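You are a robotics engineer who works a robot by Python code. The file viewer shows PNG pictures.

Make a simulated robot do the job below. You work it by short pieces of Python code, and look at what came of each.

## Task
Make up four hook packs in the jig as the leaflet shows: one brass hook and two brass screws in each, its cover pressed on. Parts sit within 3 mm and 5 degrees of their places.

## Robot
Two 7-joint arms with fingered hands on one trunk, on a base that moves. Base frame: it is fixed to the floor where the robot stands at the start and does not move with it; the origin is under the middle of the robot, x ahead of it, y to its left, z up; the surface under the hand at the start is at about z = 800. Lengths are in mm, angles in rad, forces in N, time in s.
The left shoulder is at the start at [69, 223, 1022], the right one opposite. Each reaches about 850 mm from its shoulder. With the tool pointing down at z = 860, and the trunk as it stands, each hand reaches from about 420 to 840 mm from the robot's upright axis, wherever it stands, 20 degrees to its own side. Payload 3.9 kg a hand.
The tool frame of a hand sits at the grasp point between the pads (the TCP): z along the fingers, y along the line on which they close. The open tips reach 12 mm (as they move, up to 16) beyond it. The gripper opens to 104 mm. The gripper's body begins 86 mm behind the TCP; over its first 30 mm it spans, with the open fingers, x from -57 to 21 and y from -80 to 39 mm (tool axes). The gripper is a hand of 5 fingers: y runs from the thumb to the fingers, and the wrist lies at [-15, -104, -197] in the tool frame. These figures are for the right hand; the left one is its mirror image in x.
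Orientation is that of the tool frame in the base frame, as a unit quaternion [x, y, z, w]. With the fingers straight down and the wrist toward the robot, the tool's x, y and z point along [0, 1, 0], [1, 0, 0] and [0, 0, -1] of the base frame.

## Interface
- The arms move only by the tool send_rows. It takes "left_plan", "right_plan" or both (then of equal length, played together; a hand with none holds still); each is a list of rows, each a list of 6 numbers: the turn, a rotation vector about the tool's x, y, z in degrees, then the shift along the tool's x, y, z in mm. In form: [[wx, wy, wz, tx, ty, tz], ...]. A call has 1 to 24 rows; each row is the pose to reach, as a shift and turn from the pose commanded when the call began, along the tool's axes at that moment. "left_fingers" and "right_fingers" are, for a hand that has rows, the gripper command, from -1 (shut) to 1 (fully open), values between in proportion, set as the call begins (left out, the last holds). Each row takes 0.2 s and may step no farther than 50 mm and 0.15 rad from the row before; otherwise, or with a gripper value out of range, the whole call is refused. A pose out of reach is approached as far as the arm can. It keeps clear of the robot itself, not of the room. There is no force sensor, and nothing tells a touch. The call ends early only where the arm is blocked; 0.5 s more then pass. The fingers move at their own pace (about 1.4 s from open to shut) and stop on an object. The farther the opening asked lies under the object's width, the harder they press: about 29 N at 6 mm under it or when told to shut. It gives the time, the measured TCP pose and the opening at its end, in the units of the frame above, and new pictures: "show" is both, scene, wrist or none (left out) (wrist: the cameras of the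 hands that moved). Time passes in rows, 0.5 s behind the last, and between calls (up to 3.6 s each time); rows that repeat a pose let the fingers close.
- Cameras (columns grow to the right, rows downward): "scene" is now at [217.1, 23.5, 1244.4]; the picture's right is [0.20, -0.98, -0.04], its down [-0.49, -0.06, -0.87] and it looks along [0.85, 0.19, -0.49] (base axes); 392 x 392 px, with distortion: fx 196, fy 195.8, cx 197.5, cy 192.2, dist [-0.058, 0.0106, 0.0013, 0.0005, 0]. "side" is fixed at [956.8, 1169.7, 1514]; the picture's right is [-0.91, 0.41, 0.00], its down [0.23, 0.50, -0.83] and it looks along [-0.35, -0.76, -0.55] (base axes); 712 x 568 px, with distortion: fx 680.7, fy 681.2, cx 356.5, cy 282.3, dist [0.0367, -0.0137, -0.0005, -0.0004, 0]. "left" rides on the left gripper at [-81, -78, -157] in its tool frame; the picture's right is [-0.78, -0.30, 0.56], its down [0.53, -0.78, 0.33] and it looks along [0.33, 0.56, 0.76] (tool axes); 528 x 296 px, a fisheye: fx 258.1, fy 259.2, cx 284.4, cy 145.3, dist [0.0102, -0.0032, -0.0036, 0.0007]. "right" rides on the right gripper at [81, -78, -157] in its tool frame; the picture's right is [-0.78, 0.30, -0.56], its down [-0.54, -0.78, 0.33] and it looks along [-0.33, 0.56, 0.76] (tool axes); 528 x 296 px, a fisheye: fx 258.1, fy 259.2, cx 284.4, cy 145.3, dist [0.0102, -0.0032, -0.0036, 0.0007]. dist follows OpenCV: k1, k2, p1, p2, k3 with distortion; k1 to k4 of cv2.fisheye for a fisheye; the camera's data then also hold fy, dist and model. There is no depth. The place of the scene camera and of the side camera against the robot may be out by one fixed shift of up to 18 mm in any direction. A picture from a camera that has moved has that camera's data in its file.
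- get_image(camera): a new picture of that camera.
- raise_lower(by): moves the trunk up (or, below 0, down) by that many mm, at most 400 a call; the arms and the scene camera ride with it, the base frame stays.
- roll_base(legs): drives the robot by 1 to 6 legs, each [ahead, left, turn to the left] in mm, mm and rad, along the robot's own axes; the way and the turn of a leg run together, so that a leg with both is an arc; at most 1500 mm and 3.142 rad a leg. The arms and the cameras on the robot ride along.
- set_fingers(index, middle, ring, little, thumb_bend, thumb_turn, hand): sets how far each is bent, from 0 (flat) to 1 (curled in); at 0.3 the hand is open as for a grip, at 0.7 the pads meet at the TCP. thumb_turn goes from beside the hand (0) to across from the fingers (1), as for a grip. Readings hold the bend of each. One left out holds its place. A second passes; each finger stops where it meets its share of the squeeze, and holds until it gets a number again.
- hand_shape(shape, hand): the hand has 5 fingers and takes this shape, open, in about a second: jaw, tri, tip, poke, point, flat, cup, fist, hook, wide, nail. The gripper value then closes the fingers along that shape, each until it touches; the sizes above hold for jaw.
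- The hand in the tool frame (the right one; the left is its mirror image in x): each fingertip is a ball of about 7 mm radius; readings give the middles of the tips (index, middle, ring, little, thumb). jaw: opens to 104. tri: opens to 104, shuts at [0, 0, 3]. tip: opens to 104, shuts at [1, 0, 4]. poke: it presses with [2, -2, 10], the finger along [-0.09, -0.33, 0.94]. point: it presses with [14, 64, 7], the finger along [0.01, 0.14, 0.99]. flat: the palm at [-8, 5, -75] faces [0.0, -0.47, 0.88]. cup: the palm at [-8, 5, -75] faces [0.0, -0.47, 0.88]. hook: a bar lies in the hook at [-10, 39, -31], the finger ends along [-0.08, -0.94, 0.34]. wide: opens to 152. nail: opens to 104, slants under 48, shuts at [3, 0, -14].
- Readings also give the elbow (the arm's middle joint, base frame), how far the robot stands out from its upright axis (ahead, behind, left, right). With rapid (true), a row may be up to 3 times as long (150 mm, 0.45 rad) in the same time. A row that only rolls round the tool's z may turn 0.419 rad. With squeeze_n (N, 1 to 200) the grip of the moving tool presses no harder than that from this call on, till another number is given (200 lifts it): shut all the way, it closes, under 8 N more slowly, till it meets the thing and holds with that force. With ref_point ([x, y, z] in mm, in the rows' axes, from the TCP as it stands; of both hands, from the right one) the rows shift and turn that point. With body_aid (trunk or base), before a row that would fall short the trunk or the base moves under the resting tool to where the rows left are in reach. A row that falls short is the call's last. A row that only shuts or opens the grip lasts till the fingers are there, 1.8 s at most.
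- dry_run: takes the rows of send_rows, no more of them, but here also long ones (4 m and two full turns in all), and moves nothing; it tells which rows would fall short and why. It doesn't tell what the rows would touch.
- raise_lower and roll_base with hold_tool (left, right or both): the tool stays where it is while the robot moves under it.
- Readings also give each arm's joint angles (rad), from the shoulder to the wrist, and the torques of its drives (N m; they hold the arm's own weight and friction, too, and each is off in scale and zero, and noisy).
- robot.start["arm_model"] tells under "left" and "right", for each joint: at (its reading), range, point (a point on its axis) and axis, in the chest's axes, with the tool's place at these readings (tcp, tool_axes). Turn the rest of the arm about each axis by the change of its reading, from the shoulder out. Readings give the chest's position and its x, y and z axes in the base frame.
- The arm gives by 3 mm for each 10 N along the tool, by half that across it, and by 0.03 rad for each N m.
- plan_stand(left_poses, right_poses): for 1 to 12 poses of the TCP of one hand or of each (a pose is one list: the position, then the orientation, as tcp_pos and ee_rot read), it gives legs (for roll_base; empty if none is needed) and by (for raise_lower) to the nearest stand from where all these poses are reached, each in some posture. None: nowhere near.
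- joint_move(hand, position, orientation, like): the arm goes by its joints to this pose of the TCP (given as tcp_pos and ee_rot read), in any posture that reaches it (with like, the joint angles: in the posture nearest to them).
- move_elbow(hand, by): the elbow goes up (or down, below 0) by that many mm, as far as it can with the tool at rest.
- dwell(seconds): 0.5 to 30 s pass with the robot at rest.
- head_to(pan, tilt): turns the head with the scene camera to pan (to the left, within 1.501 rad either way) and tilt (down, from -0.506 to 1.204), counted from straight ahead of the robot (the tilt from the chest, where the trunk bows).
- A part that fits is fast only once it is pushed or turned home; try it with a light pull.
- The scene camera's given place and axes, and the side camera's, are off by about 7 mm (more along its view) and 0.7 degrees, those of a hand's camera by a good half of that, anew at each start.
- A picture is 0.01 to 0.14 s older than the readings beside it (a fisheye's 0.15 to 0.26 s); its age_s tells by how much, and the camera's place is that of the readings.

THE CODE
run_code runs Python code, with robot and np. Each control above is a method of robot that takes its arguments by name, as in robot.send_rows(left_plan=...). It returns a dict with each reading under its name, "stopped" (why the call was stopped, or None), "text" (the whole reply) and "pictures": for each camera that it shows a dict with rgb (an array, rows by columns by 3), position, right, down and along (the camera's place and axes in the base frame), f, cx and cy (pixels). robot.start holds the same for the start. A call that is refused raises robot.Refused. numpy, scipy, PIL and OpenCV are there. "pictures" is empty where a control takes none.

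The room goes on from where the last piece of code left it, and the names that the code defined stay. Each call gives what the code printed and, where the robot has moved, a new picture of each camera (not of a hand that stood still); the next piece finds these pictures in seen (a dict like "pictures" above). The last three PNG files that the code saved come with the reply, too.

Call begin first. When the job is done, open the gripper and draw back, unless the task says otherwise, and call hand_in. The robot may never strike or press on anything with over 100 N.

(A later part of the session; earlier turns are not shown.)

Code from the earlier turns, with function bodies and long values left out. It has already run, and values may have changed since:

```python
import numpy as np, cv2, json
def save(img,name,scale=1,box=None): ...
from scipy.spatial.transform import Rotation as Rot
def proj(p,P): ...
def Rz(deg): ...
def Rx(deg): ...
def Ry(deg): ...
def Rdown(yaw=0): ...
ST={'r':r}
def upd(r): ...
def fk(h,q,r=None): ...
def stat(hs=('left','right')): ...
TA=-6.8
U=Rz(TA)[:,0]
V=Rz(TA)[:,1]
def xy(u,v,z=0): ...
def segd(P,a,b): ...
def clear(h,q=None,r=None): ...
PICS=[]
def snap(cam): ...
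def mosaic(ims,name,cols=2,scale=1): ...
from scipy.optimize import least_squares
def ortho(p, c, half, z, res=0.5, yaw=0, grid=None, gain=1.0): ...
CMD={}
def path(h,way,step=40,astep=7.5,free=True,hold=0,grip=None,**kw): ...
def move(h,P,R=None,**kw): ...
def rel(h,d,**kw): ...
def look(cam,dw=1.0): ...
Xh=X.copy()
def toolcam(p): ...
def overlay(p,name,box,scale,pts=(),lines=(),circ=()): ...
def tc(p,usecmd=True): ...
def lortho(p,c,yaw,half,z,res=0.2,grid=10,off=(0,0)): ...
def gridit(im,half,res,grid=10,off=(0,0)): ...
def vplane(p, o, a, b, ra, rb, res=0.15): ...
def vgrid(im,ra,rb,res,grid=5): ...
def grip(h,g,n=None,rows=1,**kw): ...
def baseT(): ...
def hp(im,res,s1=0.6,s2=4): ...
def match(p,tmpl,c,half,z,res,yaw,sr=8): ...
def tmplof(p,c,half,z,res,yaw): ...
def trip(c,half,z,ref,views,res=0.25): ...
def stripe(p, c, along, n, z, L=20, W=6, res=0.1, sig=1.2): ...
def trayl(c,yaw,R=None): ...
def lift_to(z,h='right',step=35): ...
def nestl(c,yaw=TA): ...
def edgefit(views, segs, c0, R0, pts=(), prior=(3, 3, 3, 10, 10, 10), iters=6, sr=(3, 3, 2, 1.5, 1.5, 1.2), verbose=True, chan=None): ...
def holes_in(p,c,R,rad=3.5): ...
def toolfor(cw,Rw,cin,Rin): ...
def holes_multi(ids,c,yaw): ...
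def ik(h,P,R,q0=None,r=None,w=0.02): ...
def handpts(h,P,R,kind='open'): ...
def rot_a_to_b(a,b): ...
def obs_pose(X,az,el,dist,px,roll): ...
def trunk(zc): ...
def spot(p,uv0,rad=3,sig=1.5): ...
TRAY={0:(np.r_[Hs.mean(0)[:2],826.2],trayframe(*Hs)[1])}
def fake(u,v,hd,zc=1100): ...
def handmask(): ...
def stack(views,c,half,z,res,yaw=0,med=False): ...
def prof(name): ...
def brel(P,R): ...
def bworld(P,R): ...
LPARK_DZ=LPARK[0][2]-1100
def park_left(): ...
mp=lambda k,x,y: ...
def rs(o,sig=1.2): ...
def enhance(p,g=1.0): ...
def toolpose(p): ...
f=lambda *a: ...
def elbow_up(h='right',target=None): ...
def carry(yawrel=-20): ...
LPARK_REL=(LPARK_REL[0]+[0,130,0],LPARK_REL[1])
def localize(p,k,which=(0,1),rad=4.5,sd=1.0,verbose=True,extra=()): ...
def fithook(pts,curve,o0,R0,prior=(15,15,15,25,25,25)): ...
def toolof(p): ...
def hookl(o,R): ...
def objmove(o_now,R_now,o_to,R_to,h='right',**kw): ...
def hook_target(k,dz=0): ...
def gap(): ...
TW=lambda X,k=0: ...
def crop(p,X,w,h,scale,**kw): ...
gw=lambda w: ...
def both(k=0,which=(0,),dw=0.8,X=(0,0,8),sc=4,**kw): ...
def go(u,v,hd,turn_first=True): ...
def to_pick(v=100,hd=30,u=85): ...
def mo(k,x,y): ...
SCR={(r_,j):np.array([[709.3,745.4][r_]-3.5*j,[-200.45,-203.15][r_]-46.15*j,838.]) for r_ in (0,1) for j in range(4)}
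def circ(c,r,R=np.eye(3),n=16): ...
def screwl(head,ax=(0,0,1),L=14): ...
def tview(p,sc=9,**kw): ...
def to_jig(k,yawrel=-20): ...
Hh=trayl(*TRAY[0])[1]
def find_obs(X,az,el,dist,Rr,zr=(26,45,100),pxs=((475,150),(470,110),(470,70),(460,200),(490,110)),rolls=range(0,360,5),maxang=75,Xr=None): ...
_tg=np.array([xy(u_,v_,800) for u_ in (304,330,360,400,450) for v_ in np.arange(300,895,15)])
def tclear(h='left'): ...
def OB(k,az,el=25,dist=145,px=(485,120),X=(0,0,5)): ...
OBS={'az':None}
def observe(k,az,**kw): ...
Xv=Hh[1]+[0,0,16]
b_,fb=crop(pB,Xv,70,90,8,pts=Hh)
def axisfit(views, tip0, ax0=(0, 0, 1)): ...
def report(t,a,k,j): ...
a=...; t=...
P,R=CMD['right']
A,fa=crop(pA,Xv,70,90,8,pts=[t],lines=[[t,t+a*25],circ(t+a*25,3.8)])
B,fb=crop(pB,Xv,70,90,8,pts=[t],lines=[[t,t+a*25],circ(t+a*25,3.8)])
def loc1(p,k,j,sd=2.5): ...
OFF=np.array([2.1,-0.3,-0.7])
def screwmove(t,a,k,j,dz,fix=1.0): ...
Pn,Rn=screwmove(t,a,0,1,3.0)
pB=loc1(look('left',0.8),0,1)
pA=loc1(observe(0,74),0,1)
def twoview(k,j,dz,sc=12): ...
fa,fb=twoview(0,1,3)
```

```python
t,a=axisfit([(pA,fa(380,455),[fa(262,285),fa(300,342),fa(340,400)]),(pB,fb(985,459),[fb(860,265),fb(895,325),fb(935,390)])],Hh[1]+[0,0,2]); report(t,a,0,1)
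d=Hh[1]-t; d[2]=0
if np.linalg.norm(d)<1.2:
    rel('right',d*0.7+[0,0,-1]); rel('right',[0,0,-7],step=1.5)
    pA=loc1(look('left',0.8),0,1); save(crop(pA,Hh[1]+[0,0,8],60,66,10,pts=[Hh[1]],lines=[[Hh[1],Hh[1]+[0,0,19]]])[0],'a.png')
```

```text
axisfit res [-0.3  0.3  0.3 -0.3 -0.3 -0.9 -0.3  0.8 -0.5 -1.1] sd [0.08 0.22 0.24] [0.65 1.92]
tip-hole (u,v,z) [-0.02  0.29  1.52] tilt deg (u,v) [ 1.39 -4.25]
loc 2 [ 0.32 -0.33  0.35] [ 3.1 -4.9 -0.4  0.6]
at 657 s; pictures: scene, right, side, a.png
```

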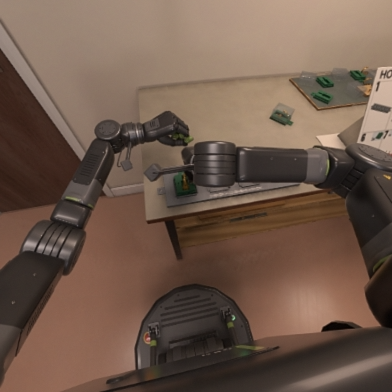

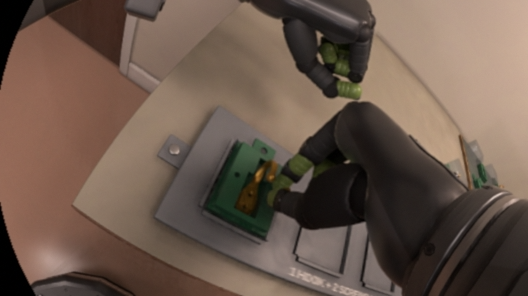

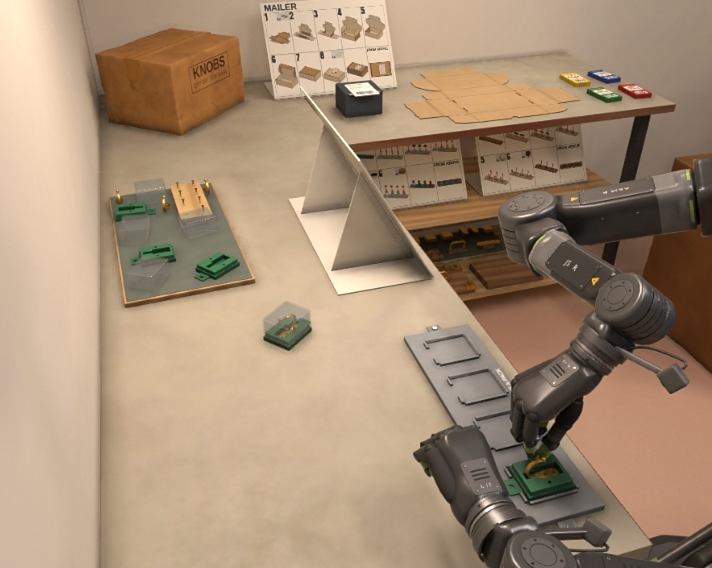

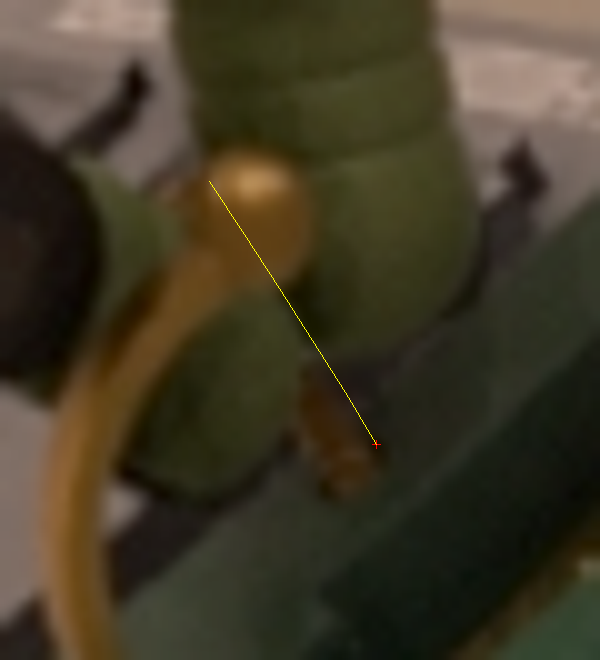

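```python
rel('right',[0,0,-3.5],step=1.2)
grip('right',gw(18)); rel('right',[0,0,45],step=9)
pA=localize(look('left',0.8),0,which=(0,),sd=3)
ln=[[Hh[1],Hh[1]+[0,0,11.5]],circ(Hh[1]+[0,0,11.5],3.8)]
A=crop(pA,Hh[1]+[0,0,8],70,70,9,lines=ln)[0]
pB=localize(observe(0,118),0,which=(0,),sd=3); B=crop(pB,Hh[1]+[0,0,8],70,70,9,lines=ln)[0]; mosaic([A,B],'a.png',2)
```

```text
loc left 1 [-1.25 -0.02  0.92] [ 0. -0.]
loc left 1 [-0.93 -0.55  0.16] [ 0. -0.]
at 665 s; pictures: scene, right, left, side, a.png
```

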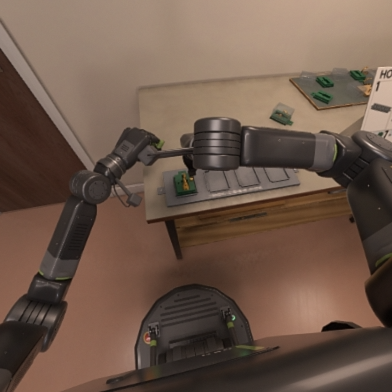

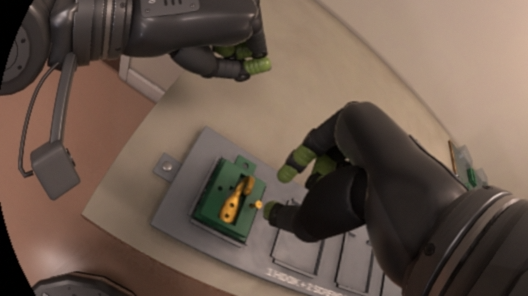

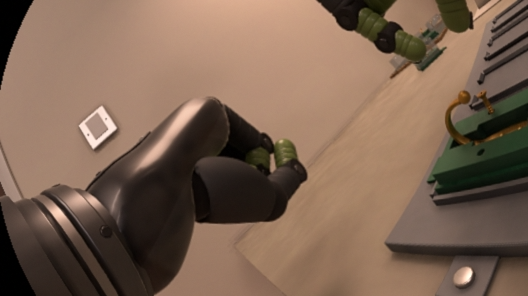

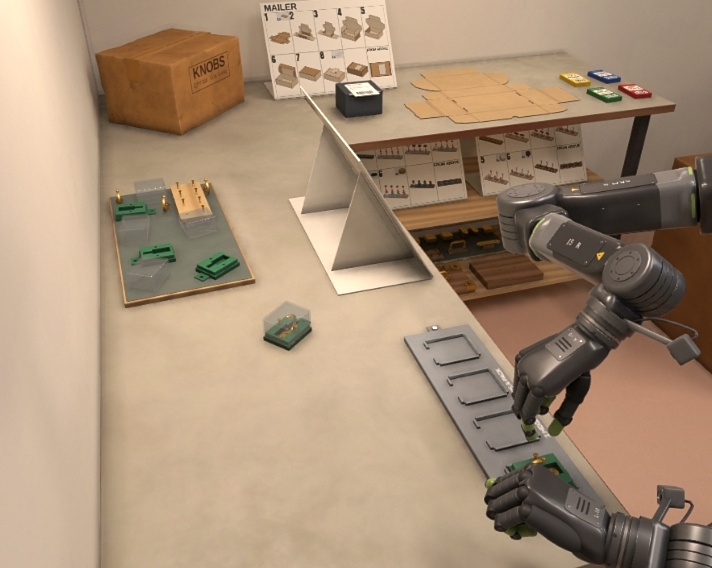

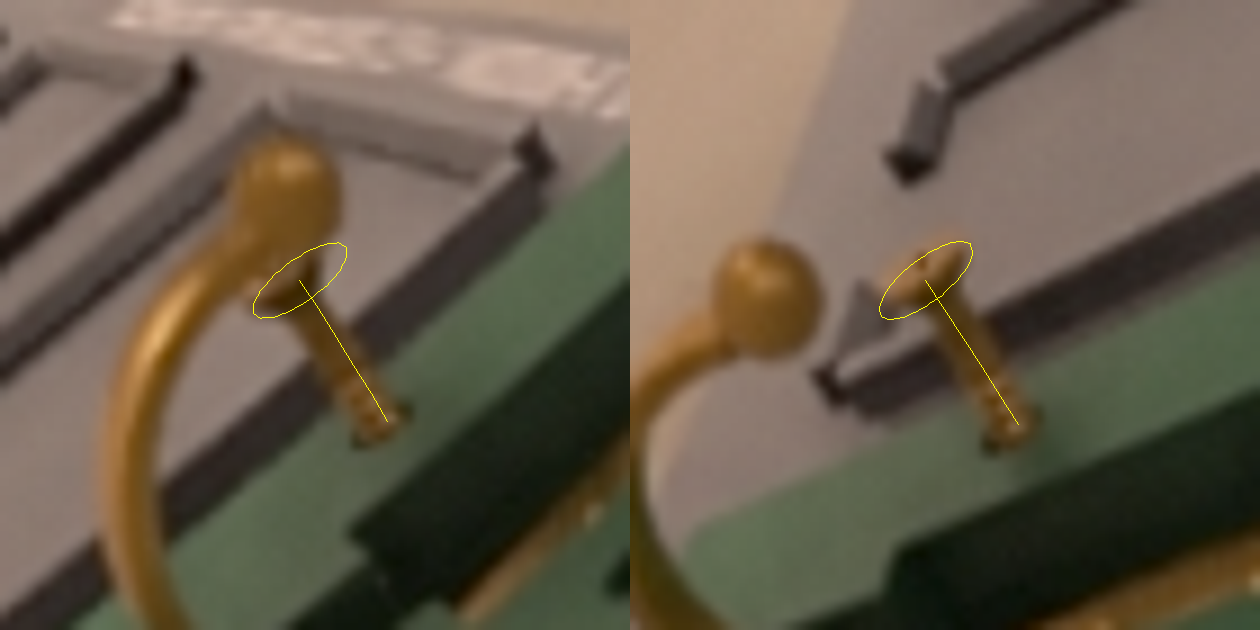

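```python
def pick_screw_approach(key,v=30):
    OBS['az']=None
    to_pick(v); S0=SCR[key]; Rg=Rdown(-5)
    grip('right',gw(15))
    move('right',[max(S0[0],730),S0[1]-20,1060],Rg); elbow_up()
    path('right',[(S0+[0,-20,60],Rg),(S0+[0,0,16],None)],step=25); assert clear('right').min()>95,clear('right')
    pa=tc(look('right')); e=toolof(pa)[0]-(S0+[0,0,16])
    rel('right',np.array([0,0,-16.7])-0.7*e,step=5)
    pb=tc(look('right')); print('offset',e,toolof(pb)[0]-S0,clear('right'))
    a,fa=crop(pa,S0,50,50,9,lines=screwl(S0)); b_,fb=crop(pb,S0,50,50,9,lines=screwl(S0)); mosaic([a,b_],'a.png',2)
    return pb,fb
def pick_screw_lift():
    r=grip('right',-1,n=3); upd(robot.dwell(seconds=0.7))
    rel('right',[0,0,17],step=3); rel('right',[0,0,16],step=8)
    q=look('right',0.6); a=overlay(enhance(toolcam(q)),None,(240,165,305,230),7)
    sv=snap('side'); b_=crop(sv,CMD['right'][0]-[0,0,15],50,50,9.1)[0]; mosaic([a,b_],'b.png',2)
    print(ST['r']['right_fingertips'])
pb,fb=pick_screw_approach((0,0))
```

```text
offset [0.71 0.17 0.25] [ 0.42  0.62 -0.14] [211.  93. 141.]
at 692 s; pictures: scene, right, left, side, a.png
```

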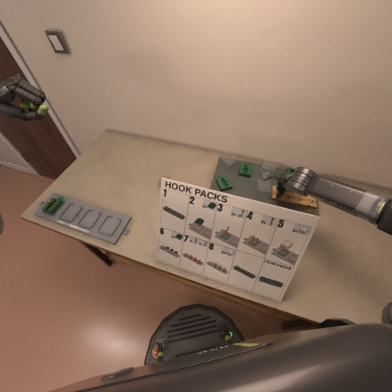

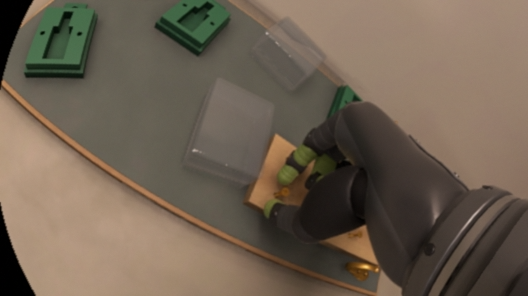

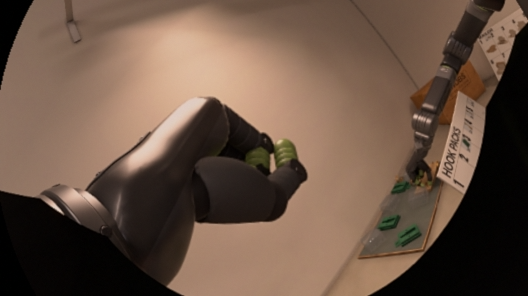

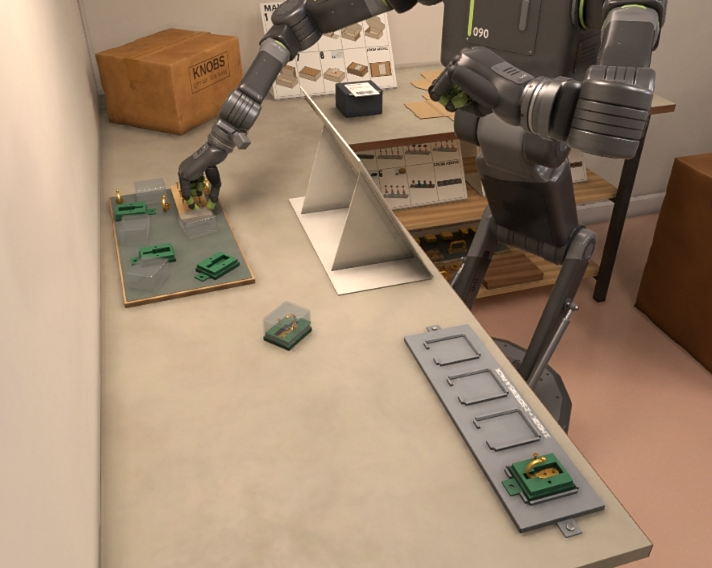

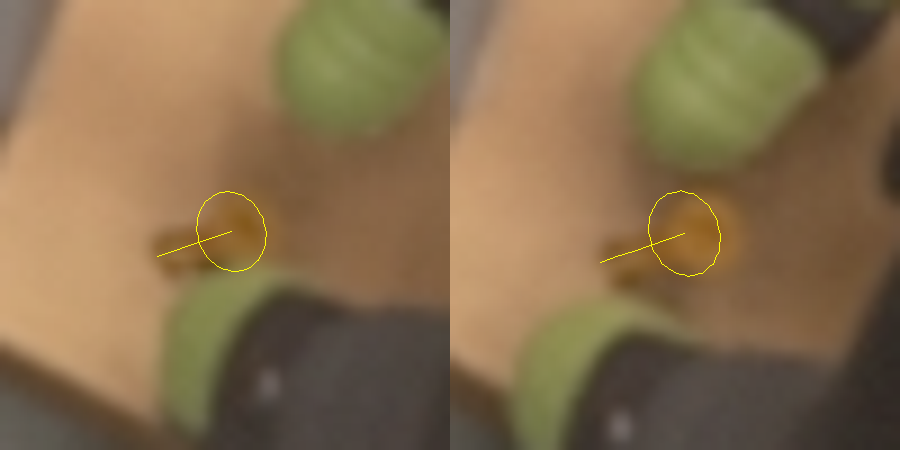

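```python
def locpts(p,ob,sd=2.0):
    def f(x):
        q=dict(p); q['position']=p['position']+x
        return np.r_[np.ravel([(proj(q,X)[0]-u_)/s_ for X,u_,s_ in ob]),x/sd]
    so=least_squares(f,np.zeros(3),loss='soft_l1'); q=dict(p); q['position']=p['position']+so.x; q['loc']=so.x
    print('loc',len(ob),so.x,'sd',np.sqrt(np.diag(np.linalg.inv(so.jac.T@so.jac))),np.round(so.fun[:-3],1)); return q
ob=[]
for j in (0,1,4,5):
    q,cst=spot(pb,proj(pb,Xh[j])[0],3,1.2)
    if cst>0.3: ob.append((Xh[j],q,0.3))
q1=locpts(pb,ob); q2=locpts(pb,ob+[(SCR[0,0],fb(705-450,231),0.3),(SCR[0,0]-[0,0,14],fb(620-450,262),0.5)])
print(toolof(q1)[0]-SCR[0,0],toolof(q2)[0]-SCR[0,0])
save(look('left')['rgb'],'a.png',1.5); stat(['left'])
```

```text
loc 4 [ 0.14  0.42 -1.04] sd [0.33 0.25 0.4 ] [ 0.1 -0.4 -0.1 -0.1 -0.3  0.2  0.1  0.5]
loc 6 [ 0.19  0.61 -1.34] sd [0.26 0.23 0.36] [ 0.2 -0.8  0.3 -0.5  0.4 -0.1  0.9  0.2 -2.4  1.6 -1.5  0.5]
[ 0.56  1.04 -1.19] [ 0.61  1.23 -1.49]
left [ 527.6  451.2 1231. ] ypr [-66.76 -51.01   2.24] w 0.0 elb [234.1, 452.7, 1203.5] q [1.267, 0.372, 0.079, 0.597, 1.677, -1.894, -1.274]
base [85.2, 17.4, 0.394] chest [59.0, 5.5, 1274.3] pitch 0.1 trunk [-386.0, 6.0] t 693.1
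at 693 s; pictures: scene, side, a.png
```

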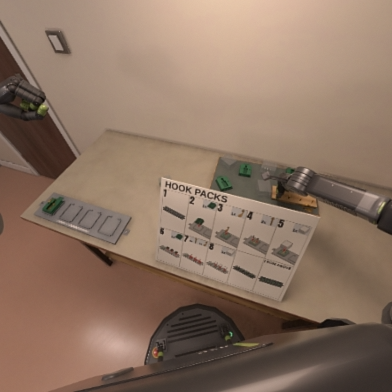

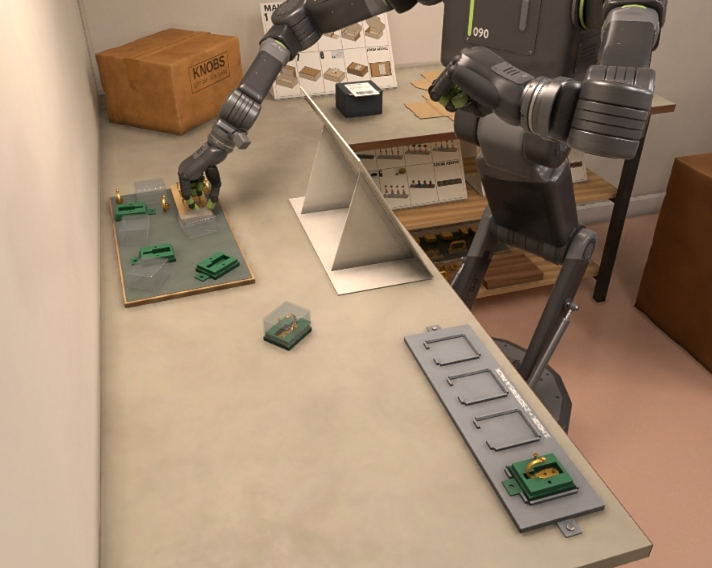

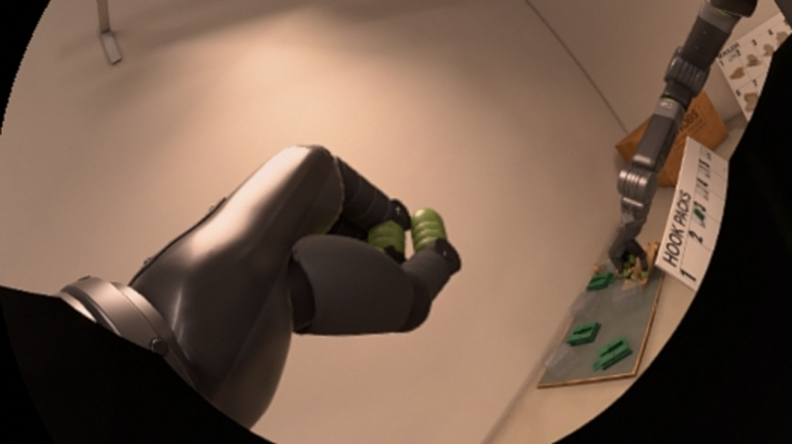

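```python
rel('right',[0,0,1.0])
P,R=LPARK_REL; wr=P+R@[15,-104,-197]; R2=Rz(28)@R; LPARK_REL=(wr-R2@[15,-104,-197]+[-30,-30,0],R2); print(LPARK_REL[0])
P,R=bworld(*LPARK_REL); P[2]=ST['r']['chest position'][2]+LPARK_DZ; move('left',P,R); stat(['left'])
REF=[0,1,4,5]
def locboard(p,extra=(),verbose=True):
    p=tc(p) if 'loc' not in p else p; ob=list(extra)
    for X in BOARD:
        u_=proj(p,X)[0]
        if not(12<u_[0]<235 and 8<u_[1]<288): continue
        q,cst=spot(p,u_,3,1.2)
        if cst>0.3: ob.append((X,q,0.3))
    return locpts(p,ob,1.2)
BOARD=[Xh[j] for j in REF]
def servo(target,n=4,tol=0.35):
    for it in range(n):
        q=locboard(look('right',0.7)); e=toolof(q)[0]-target; print('err',e)
        if np.abs(e).max()<tol: break
        if it<n-1: rel('right',-e*0.9)
    return q
q=servo(SCR[0,0]+[0,0,-0.7]); save(crop(q,SCR[0,0],50,50,9,lines=screwl(SCR[0,0]))[0],'a.png')
```

```text
[ 649.83  222.48 1061.34]
left [ 598.6  472.8 1234.4] ypr [-38.94 -50.61   2.23] w 0.0 elb [223.5, 436.9, 1148.6] q [1.091, 0.337, 0.106, 0.972, 1.497, -1.41, -1.059]
base [85.2, 17.4, 0.394] chest [59.1, 5.2, 1274.3] pitch 0.1 trunk [-386.0, 6.0] t 695.8
loc 3 [0.09 0.02 0.15] sd [0.33 0.29 0.43] [ 0.1 -0.3 -0.2 -0.   0.1  0.4]
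err [1.04 0.59 0.99]
loc 3 [0.27 0.14 0.58] sd [0.33 0.29 0.43] [ 0.   0.1 -0.   0.   0.1 -0.3]
err [-1.02 -0.45 -0.11]
loc 3 [-0.75  0.02  0.34] sd [0.34 0.29 0.44] [-0.2 -0.1 -0.1  0.   0.2  0.1]
err [-0.39  0.36  0.44]
loc 3 [-0.23  0.16  0.18] sd [0.33 0.29 0.43] [ 0.1  0.  -0.3  0.1  0.1 -0.1]
err [-0.28  0.31 -0.23]
at 700 s; pictures: scene, left, side, a.png
```

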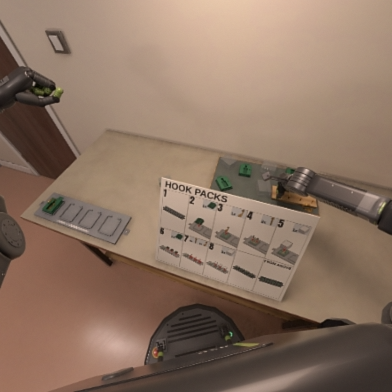

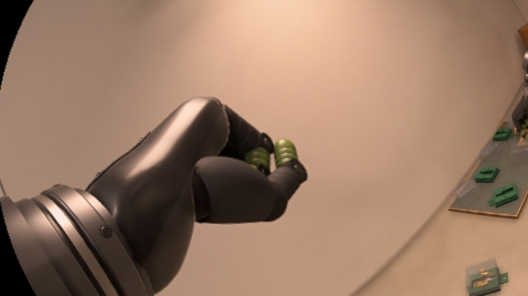

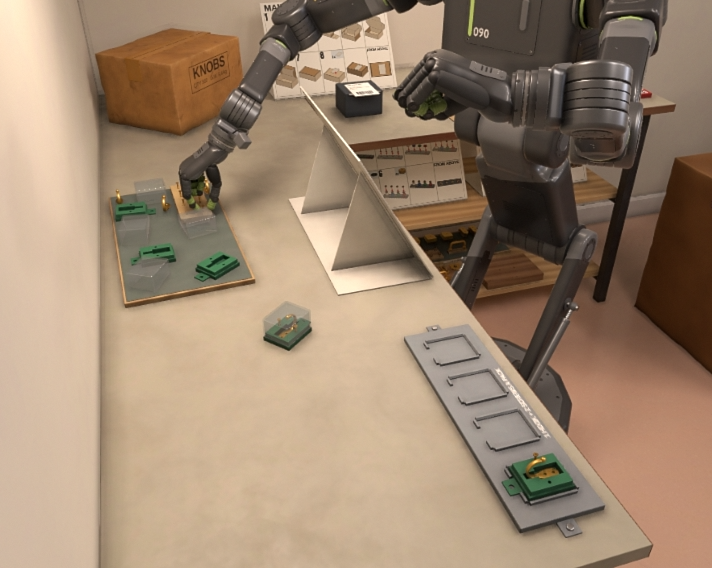

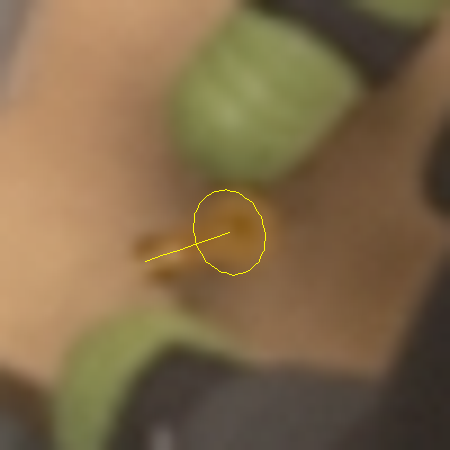

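```python
rel('right',[0.4,-0.6,0]); upd(robot.dwell(seconds=0.5))
pick_screw_lift()
def hover_screw(k,j):
    global pA,pB,fa,fb,OFF
    to_jig(k); Hk=trayl(*TRAY[k])[1][j]
    path('right',[(Hk+[0,-10,110],Rdown(TA)),(Hk+[0,0,31],None)],step=25)
    pB=observe(k,118); 
    q=localize(pB,k,which=(0,),sd=3); OFF=-q['loc']
    pB=loc1(pB,k,j); pA=loc1(observe(k,74),k,j)
    fa,fb=twoview(k,j,7.5)
def loc1(p,k,j,sd=2.5):
    p=tc(PICS[p['id']]); Hh=trayl(*TRAY[k])[1]; ob=[]
    for jj in ((0,1) if j==1 else (0,)):
        q,cst=spot(p,proj(p,Hh[jj]+OFF)[0],3.5)
        if cst>0.3: ob.append((Hh[jj],q,0.05 if jj==j else 0.6))
    def f(x):
        q=dict(p); q['position']=p['position']+x
        return np.r_[np.ravel([(proj(q,X)[0]-u_)/s_ for X,u_,s_ in ob]),(x+OFF)/1.0]
    so=least_squares(f,np.zeros(3)); q=dict(p); q['position']=p['position']+so.x; q['loc']=so.x
    print('loc',len(ob),so.x,np.round(so.fun[:-3],1)); return q
hover_screw(0,0)
```

```text
[[1.9, 3.9, 4.3], [-9.8, -3.5, -52.2], [-25.5, -5.8, -61.8], [-36.5, -7.1, -65.4], [0.1, -7.2, 2.5]]
loc left 1 [-0.99 -0.72  0.38] [ 0. -0.]
loc 1 [-0.99 -0.72  0.38] [ 0. -0.]
loc 1 [-1.96 -0.28  0.41] [ 0. -0.]
at 736 s; pictures: scene, right, left, side, b.png, a.png
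```

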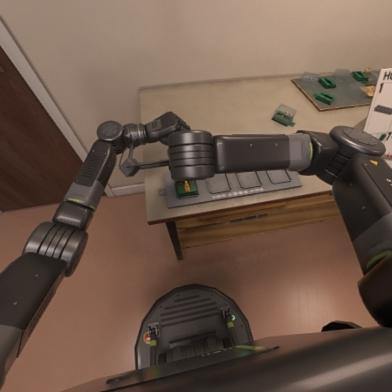

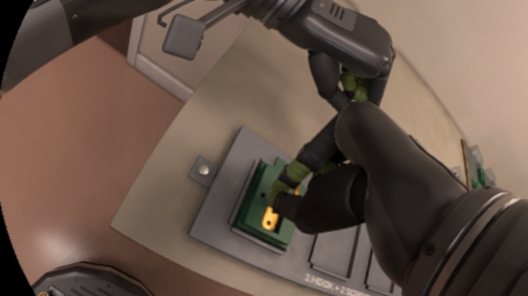

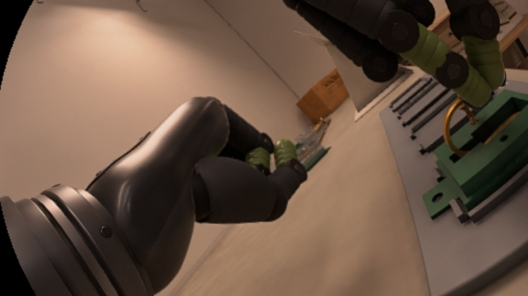

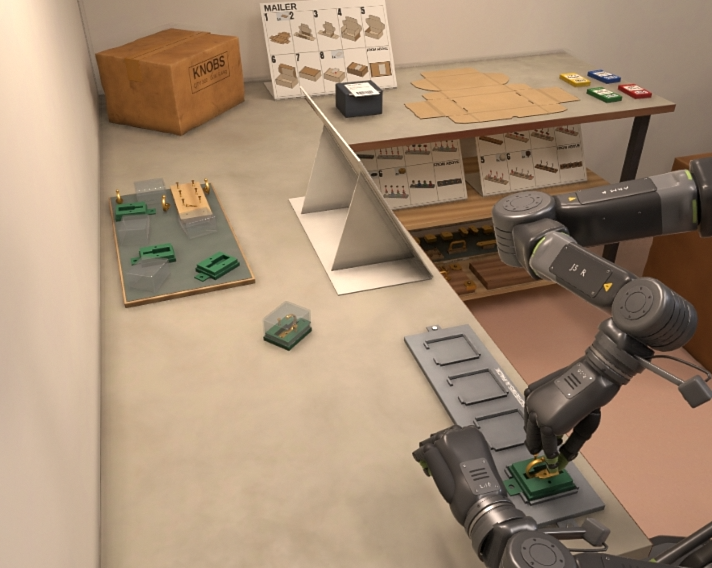

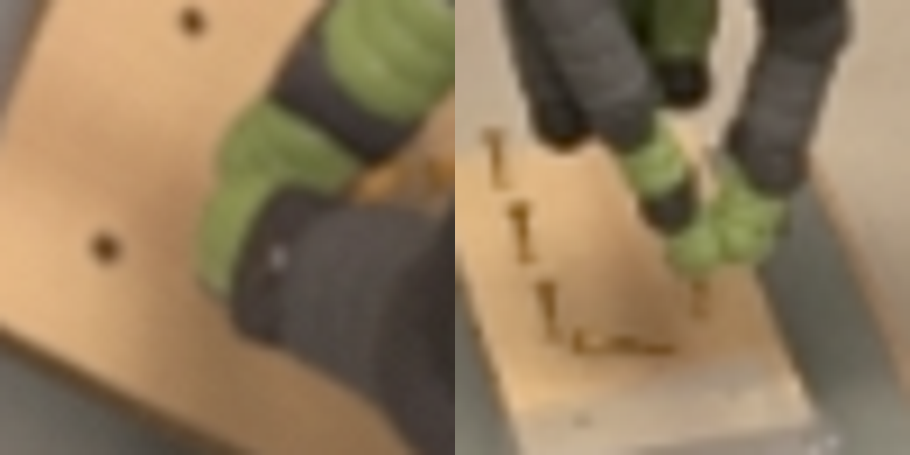

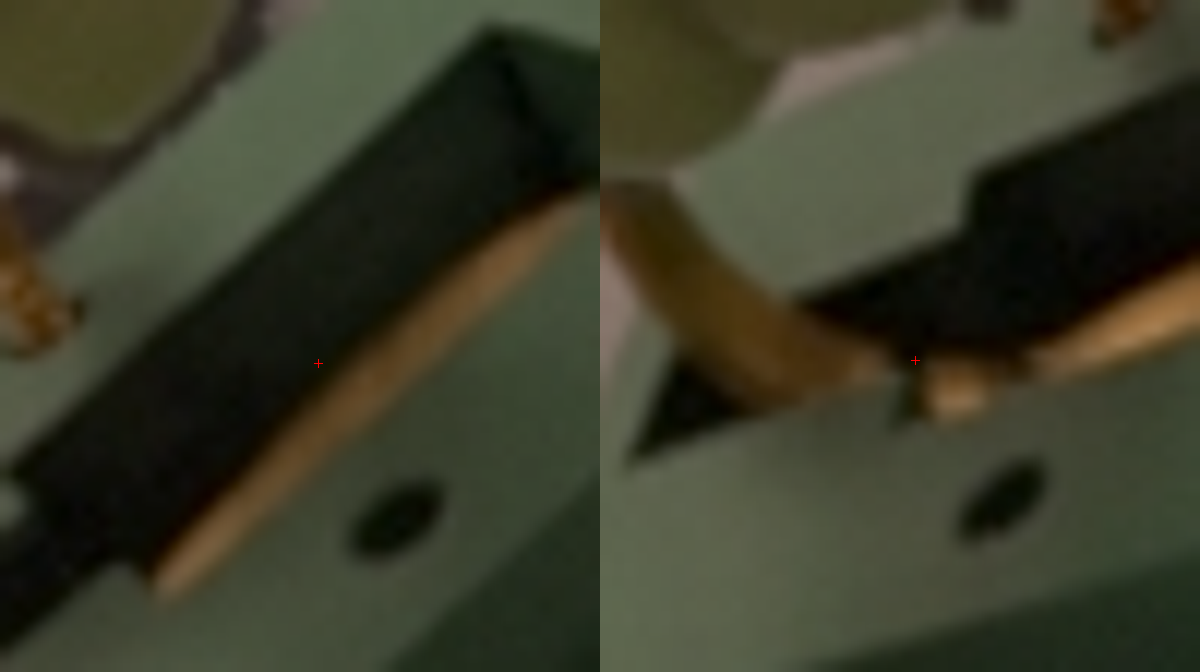

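```python
grip('right',gw(15)); OBS['az']=None
to_pick(30); move('right',[730,-270,1060],Rdown(-5)); elbow_up()
SC2=[]
for P,R in [([740,-330,885],Rdown(-7)),([735,-270,880],Rdown(-7)@Ry(-20)),([750,-370,885],Rdown(-7)@Rx(-12))]:
    move('right',P,R); SC2.append(locboard(look('right'))); print(clear('right'))
mosaic([gridit(ortho(p,(725,-240),(45,65),826,0.2),(45,65),0.2,10,(725,-240)) for p in SC2],'a.png',2)
```

```text
loc 1 [-0.62  0.32 -0.2 ] sd [0.74 0.69 0.92] [-0.1  0.1]
[258. 184. 209.]
loc 0 [0. 0. 0.] sd [1.2 1.2 1.2] []
[191. 110. 176.]
loc 2 [-0.21  0.78  0.53] sd [0.77 0.83 0.82] [-0.2 -0.1 -0.  -0.1]
[277. 195. 208.]
at 764 s; pictures: scene, right, left, side, a.png
```

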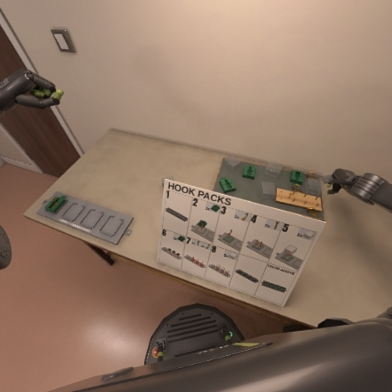

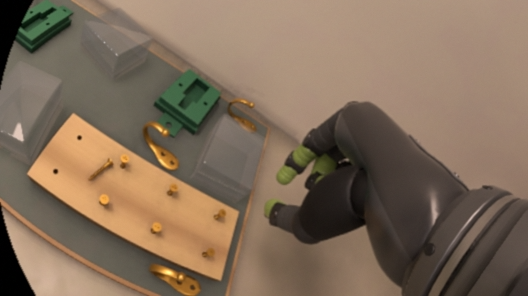

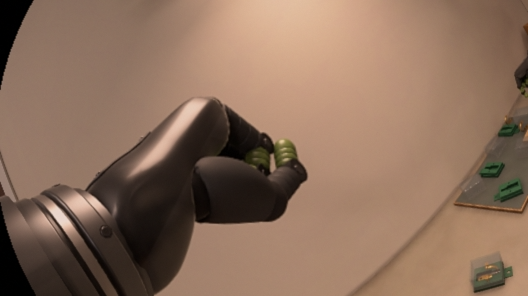

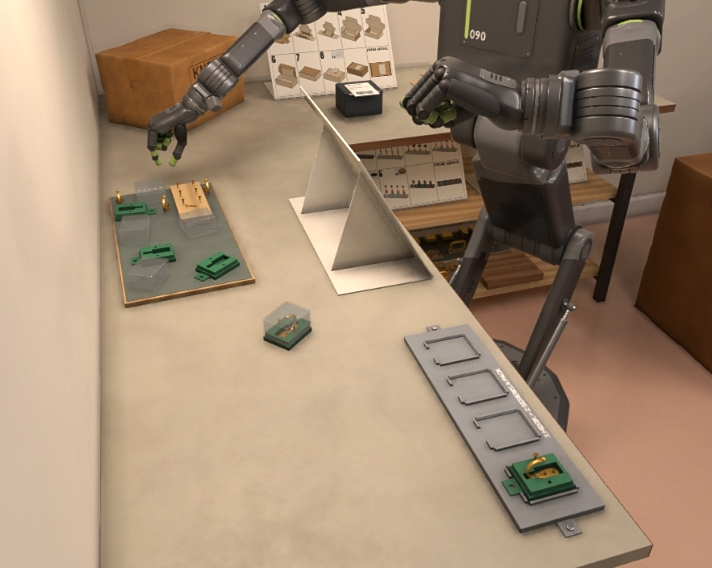

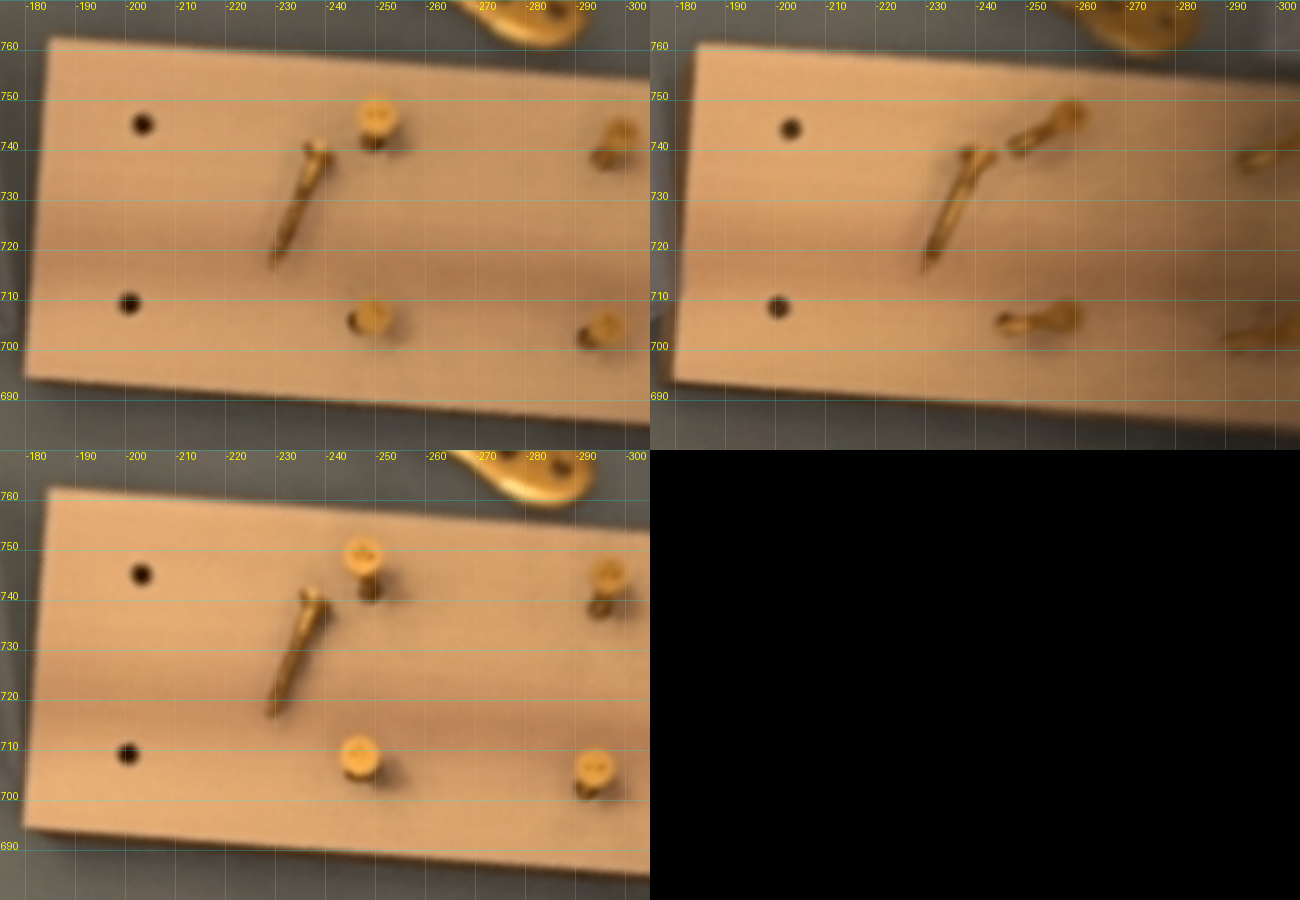

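```python
BOARD=[Xh[j] for j in REF]+[SCR[0,0]-[0,0,14],SCR[1,0]-[0,0,14]]
def locboard(p,extra=(),verbose=True):
    p=tc(p) if 'loc' not in p else p; ob=list(extra)
    for X in BOARD:
        u_=proj(p,X)[0]
        if not(12<u_[0]<262 and 8<u_[1]<288): continue
        q,cst=spot(p,u_,3,1.2)
        if cst>0.3: ob.append((X,q,0.15 if X[2]<825 else 0.4))
    return locpts(p,ob,1.2)
def approach_screw(key,xoff=0.5):
    S0=SCR[key]; Rg=Rdown(-5); T=S0+[0,0,-0.5]-Rg@[xoff,0.3,0]
    path('right',[(S0+[0,-20,55],Rg),(T+[0,0,17],None)],step=25); assert clear('right').min()>90,clear('right')
    q=locboard(look('right',0.7)); e=toolof(q)[0]-(T+[0,0,17])
    rel('right',np.array([0,0,-17])-e,step=5)
    q=servo(T,n=5,tol=0.3); return q
q=approach_screw((1,1)); a=crop(q,SCR[1,1],50,50,9,lines=screwl(SCR[1,1]))[0]
save(a,'a.png')
```

```text
loc 5 [-0.44  0.87 -0.24] sd [0.16 0.14 0.4 ] [ 1.5 -1.2  1.9 -0.5  1.9 -0.5 -1.   0.  -0.1  0.9]
loc 4 [-0.55  0.61 -0.96] sd [0.28 0.19 0.69] [ 8.7  1.2  1.  -2.  -1.   0.9  0.3 -0.7]
err [ 0.28 -0.52 -1.31]
loc 4 [-0.24  0.27  0.69] sd [0.19 0.15 0.49] [ 2.  -1.1  1.1 -0.8 -1.   0.1  0.3  0.4]
err [0.14 0.05 1.16]
loc 4 [-0.53  0.06 -0.44] sd [0.19 0.14 0.45] [ 8.8 -0.   2.  -1.1 -1.   0.3  0.3  0.1]
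err [-0.63 -0.84 -0.74]
loc 4 [-0.13 -0.35 -0.57] sd [0.18 0.13 0.44] [ 2.8 -0.2  1.3 -1.  -0.5  0.1  0.   0.4]
err [-0.68 -0.3  -0.01]
loc 4 [-0.88  0.08 -0.66] sd [0.19 0.15 0.46] [11.2  0.2  0.9 -1.1 -1.   0.4  0.3 -0.1]
err [ 0.24  0.45 -0.66]
at 774 s; pictures: scene, right, side, a.png
```

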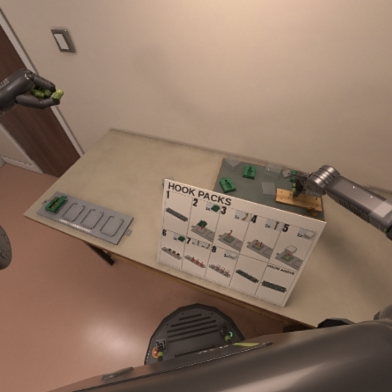

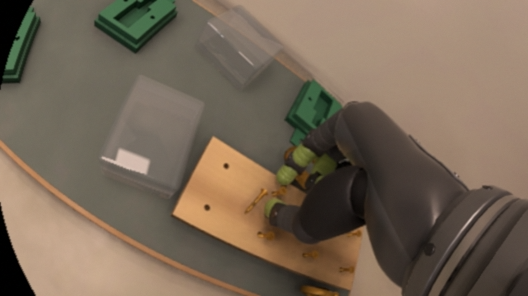

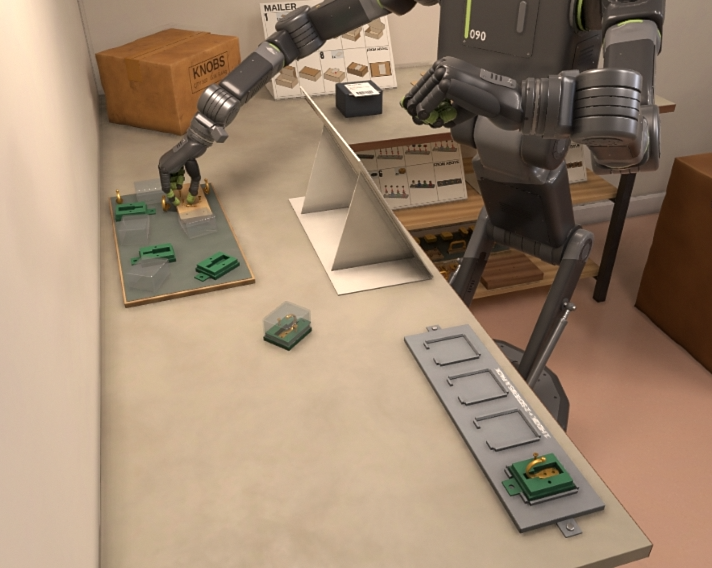

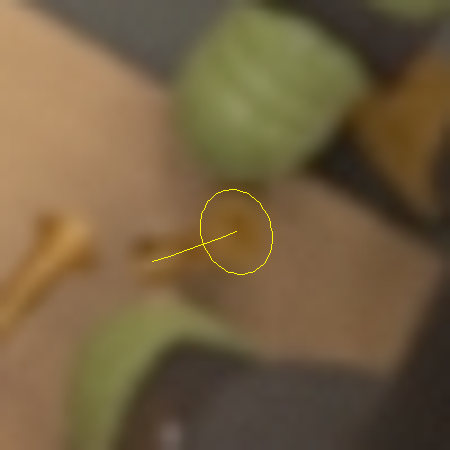

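```python
def tipsinfo(tag=''):
    r=ST['r']; T=np.array(r['right_fingertips']); print(tag,r['t'],'w',r['right_gripper_width'],'idx',T[0],'th',T[4],'d %.1f'%np.linalg.norm(T[0]-T[4]))
r=grip('right',gw(1.0),n=3); tipsinfo('closed')
ims=[]; q=look('right',2); ims.append(tview(q,7)); tipsinfo()
for dz in (3,3):
    rel('right',[0,0,dz],step=1.5); q=look('right',1.5); ims.append(tview(q,7)); tipsinfo('lift')
ims.append(crop(snap('side'),CMD['right'][0]-[0,0,15],36,36,9.7)[0])
mosaic(ims,'a.png',4)
```

```text
closed 775.7 w 0.0 idx [2.  5.7 4.7] th [ 0.8 -8.3  3.1] d 14.1
 777.7 w 0.0 idx [2.  5.7 4.7] th [ 0.8 -8.3  3.1] d 14.1
lift 780.0 w 0.0 idx [1.7 6.3 4. ] th [ 1.3 -8.8  4. ] d 15.1
lift 782.4 w 0.0 idx [1.7 6.3 4. ] th [ 0.3 -7.6  2.2] d 14.1
at 782 s; pictures: scene, right, side, a.png
```

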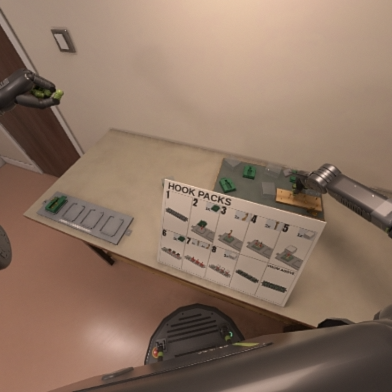

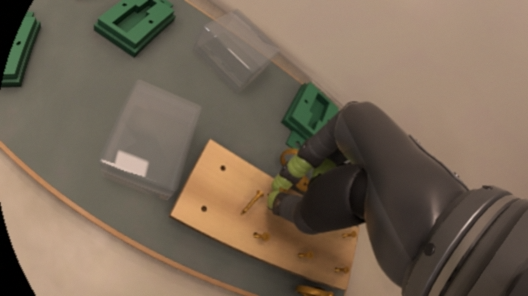

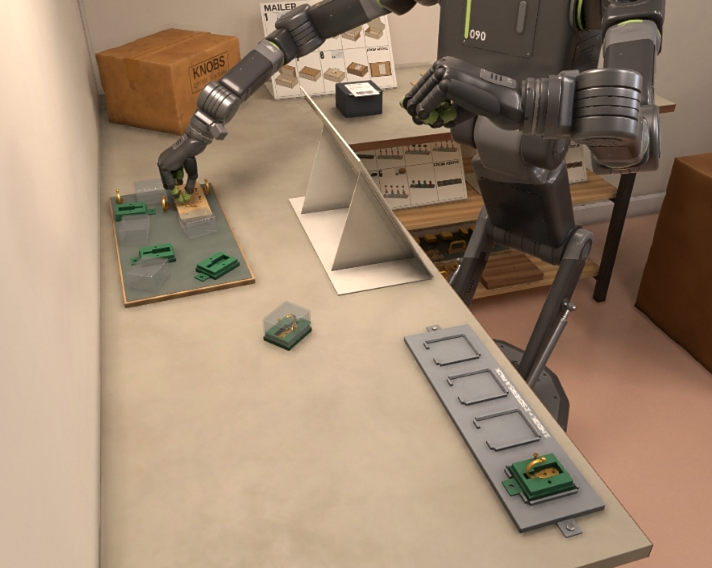

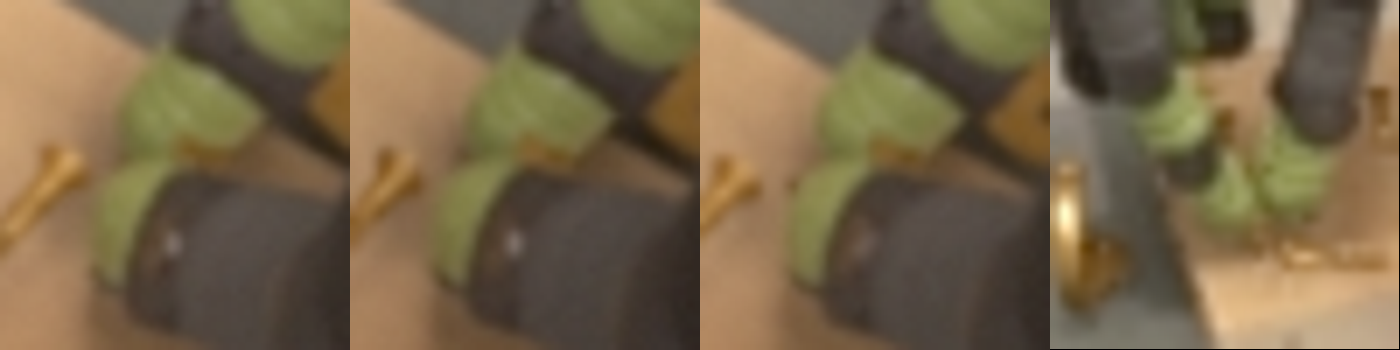

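```python
ims=[]
for dz,st in ((8,1),(14,5)):
    rel('right',[0,0,dz],step=st); q=look('right',1.5); ims.append(tview(q,7)); tipsinfo('lift')
ims.append(crop(snap('side'),CMD['right'][0]-[0,0,15],36,36,9.7)[0])
mosaic(ims,'a.png',3)
```

```text
lift 785.8 w 0.0 idx [1.7 6.3 4. ] th [ 0.3 -7.6  2.2] d 14.1
lift 788.3 w 0.0 idx [1.7 6.3 4. ] th [ 0.3 -7.6  2.2] d 14.1
at 788 s; pictures: scene, right, side, a.png
```

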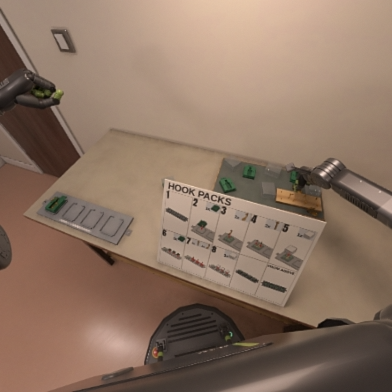

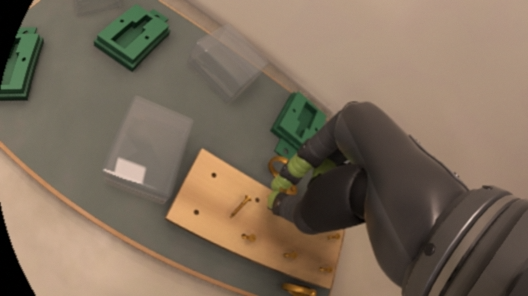

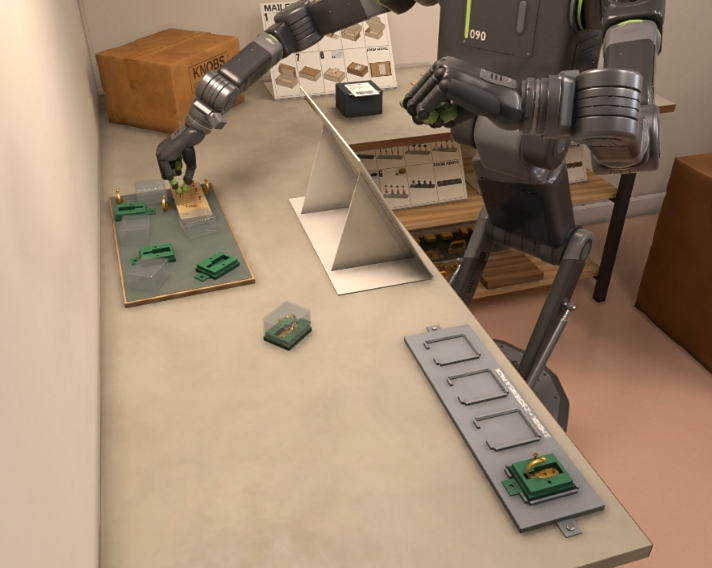

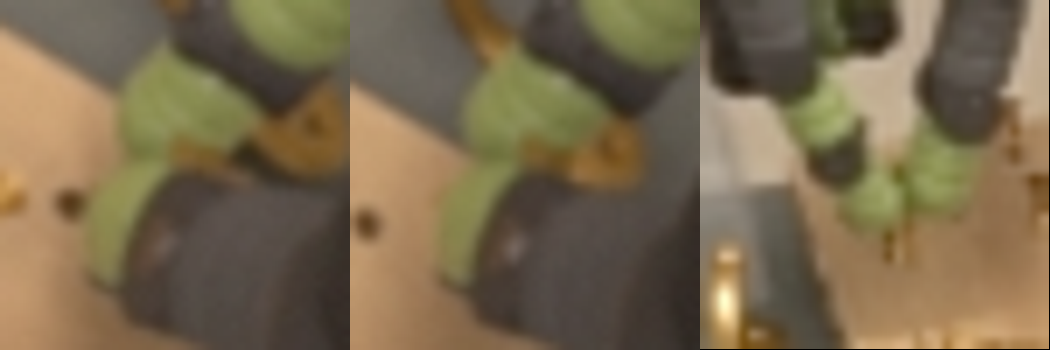

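```python
BOARD.append(SCR[1,1]-[0,0,14])
hover_screw(0,0); tipsinfo()
```

```text
loc left 1 [-0.99 -0.6   0.19] [ 0. -0.]
loc 1 [-0.99 -0.6   0.19] [ 0. -0.]
loc 1 [-1.77 -0.31  0.3 ] [ 0. -0.]
 817.3 w 0.0 idx [1.7 4.8 4.2] th [ 0.3 -7.6  2.2] d 12.6
at 817 s; pictures: scene, right, left, side, a.png
```

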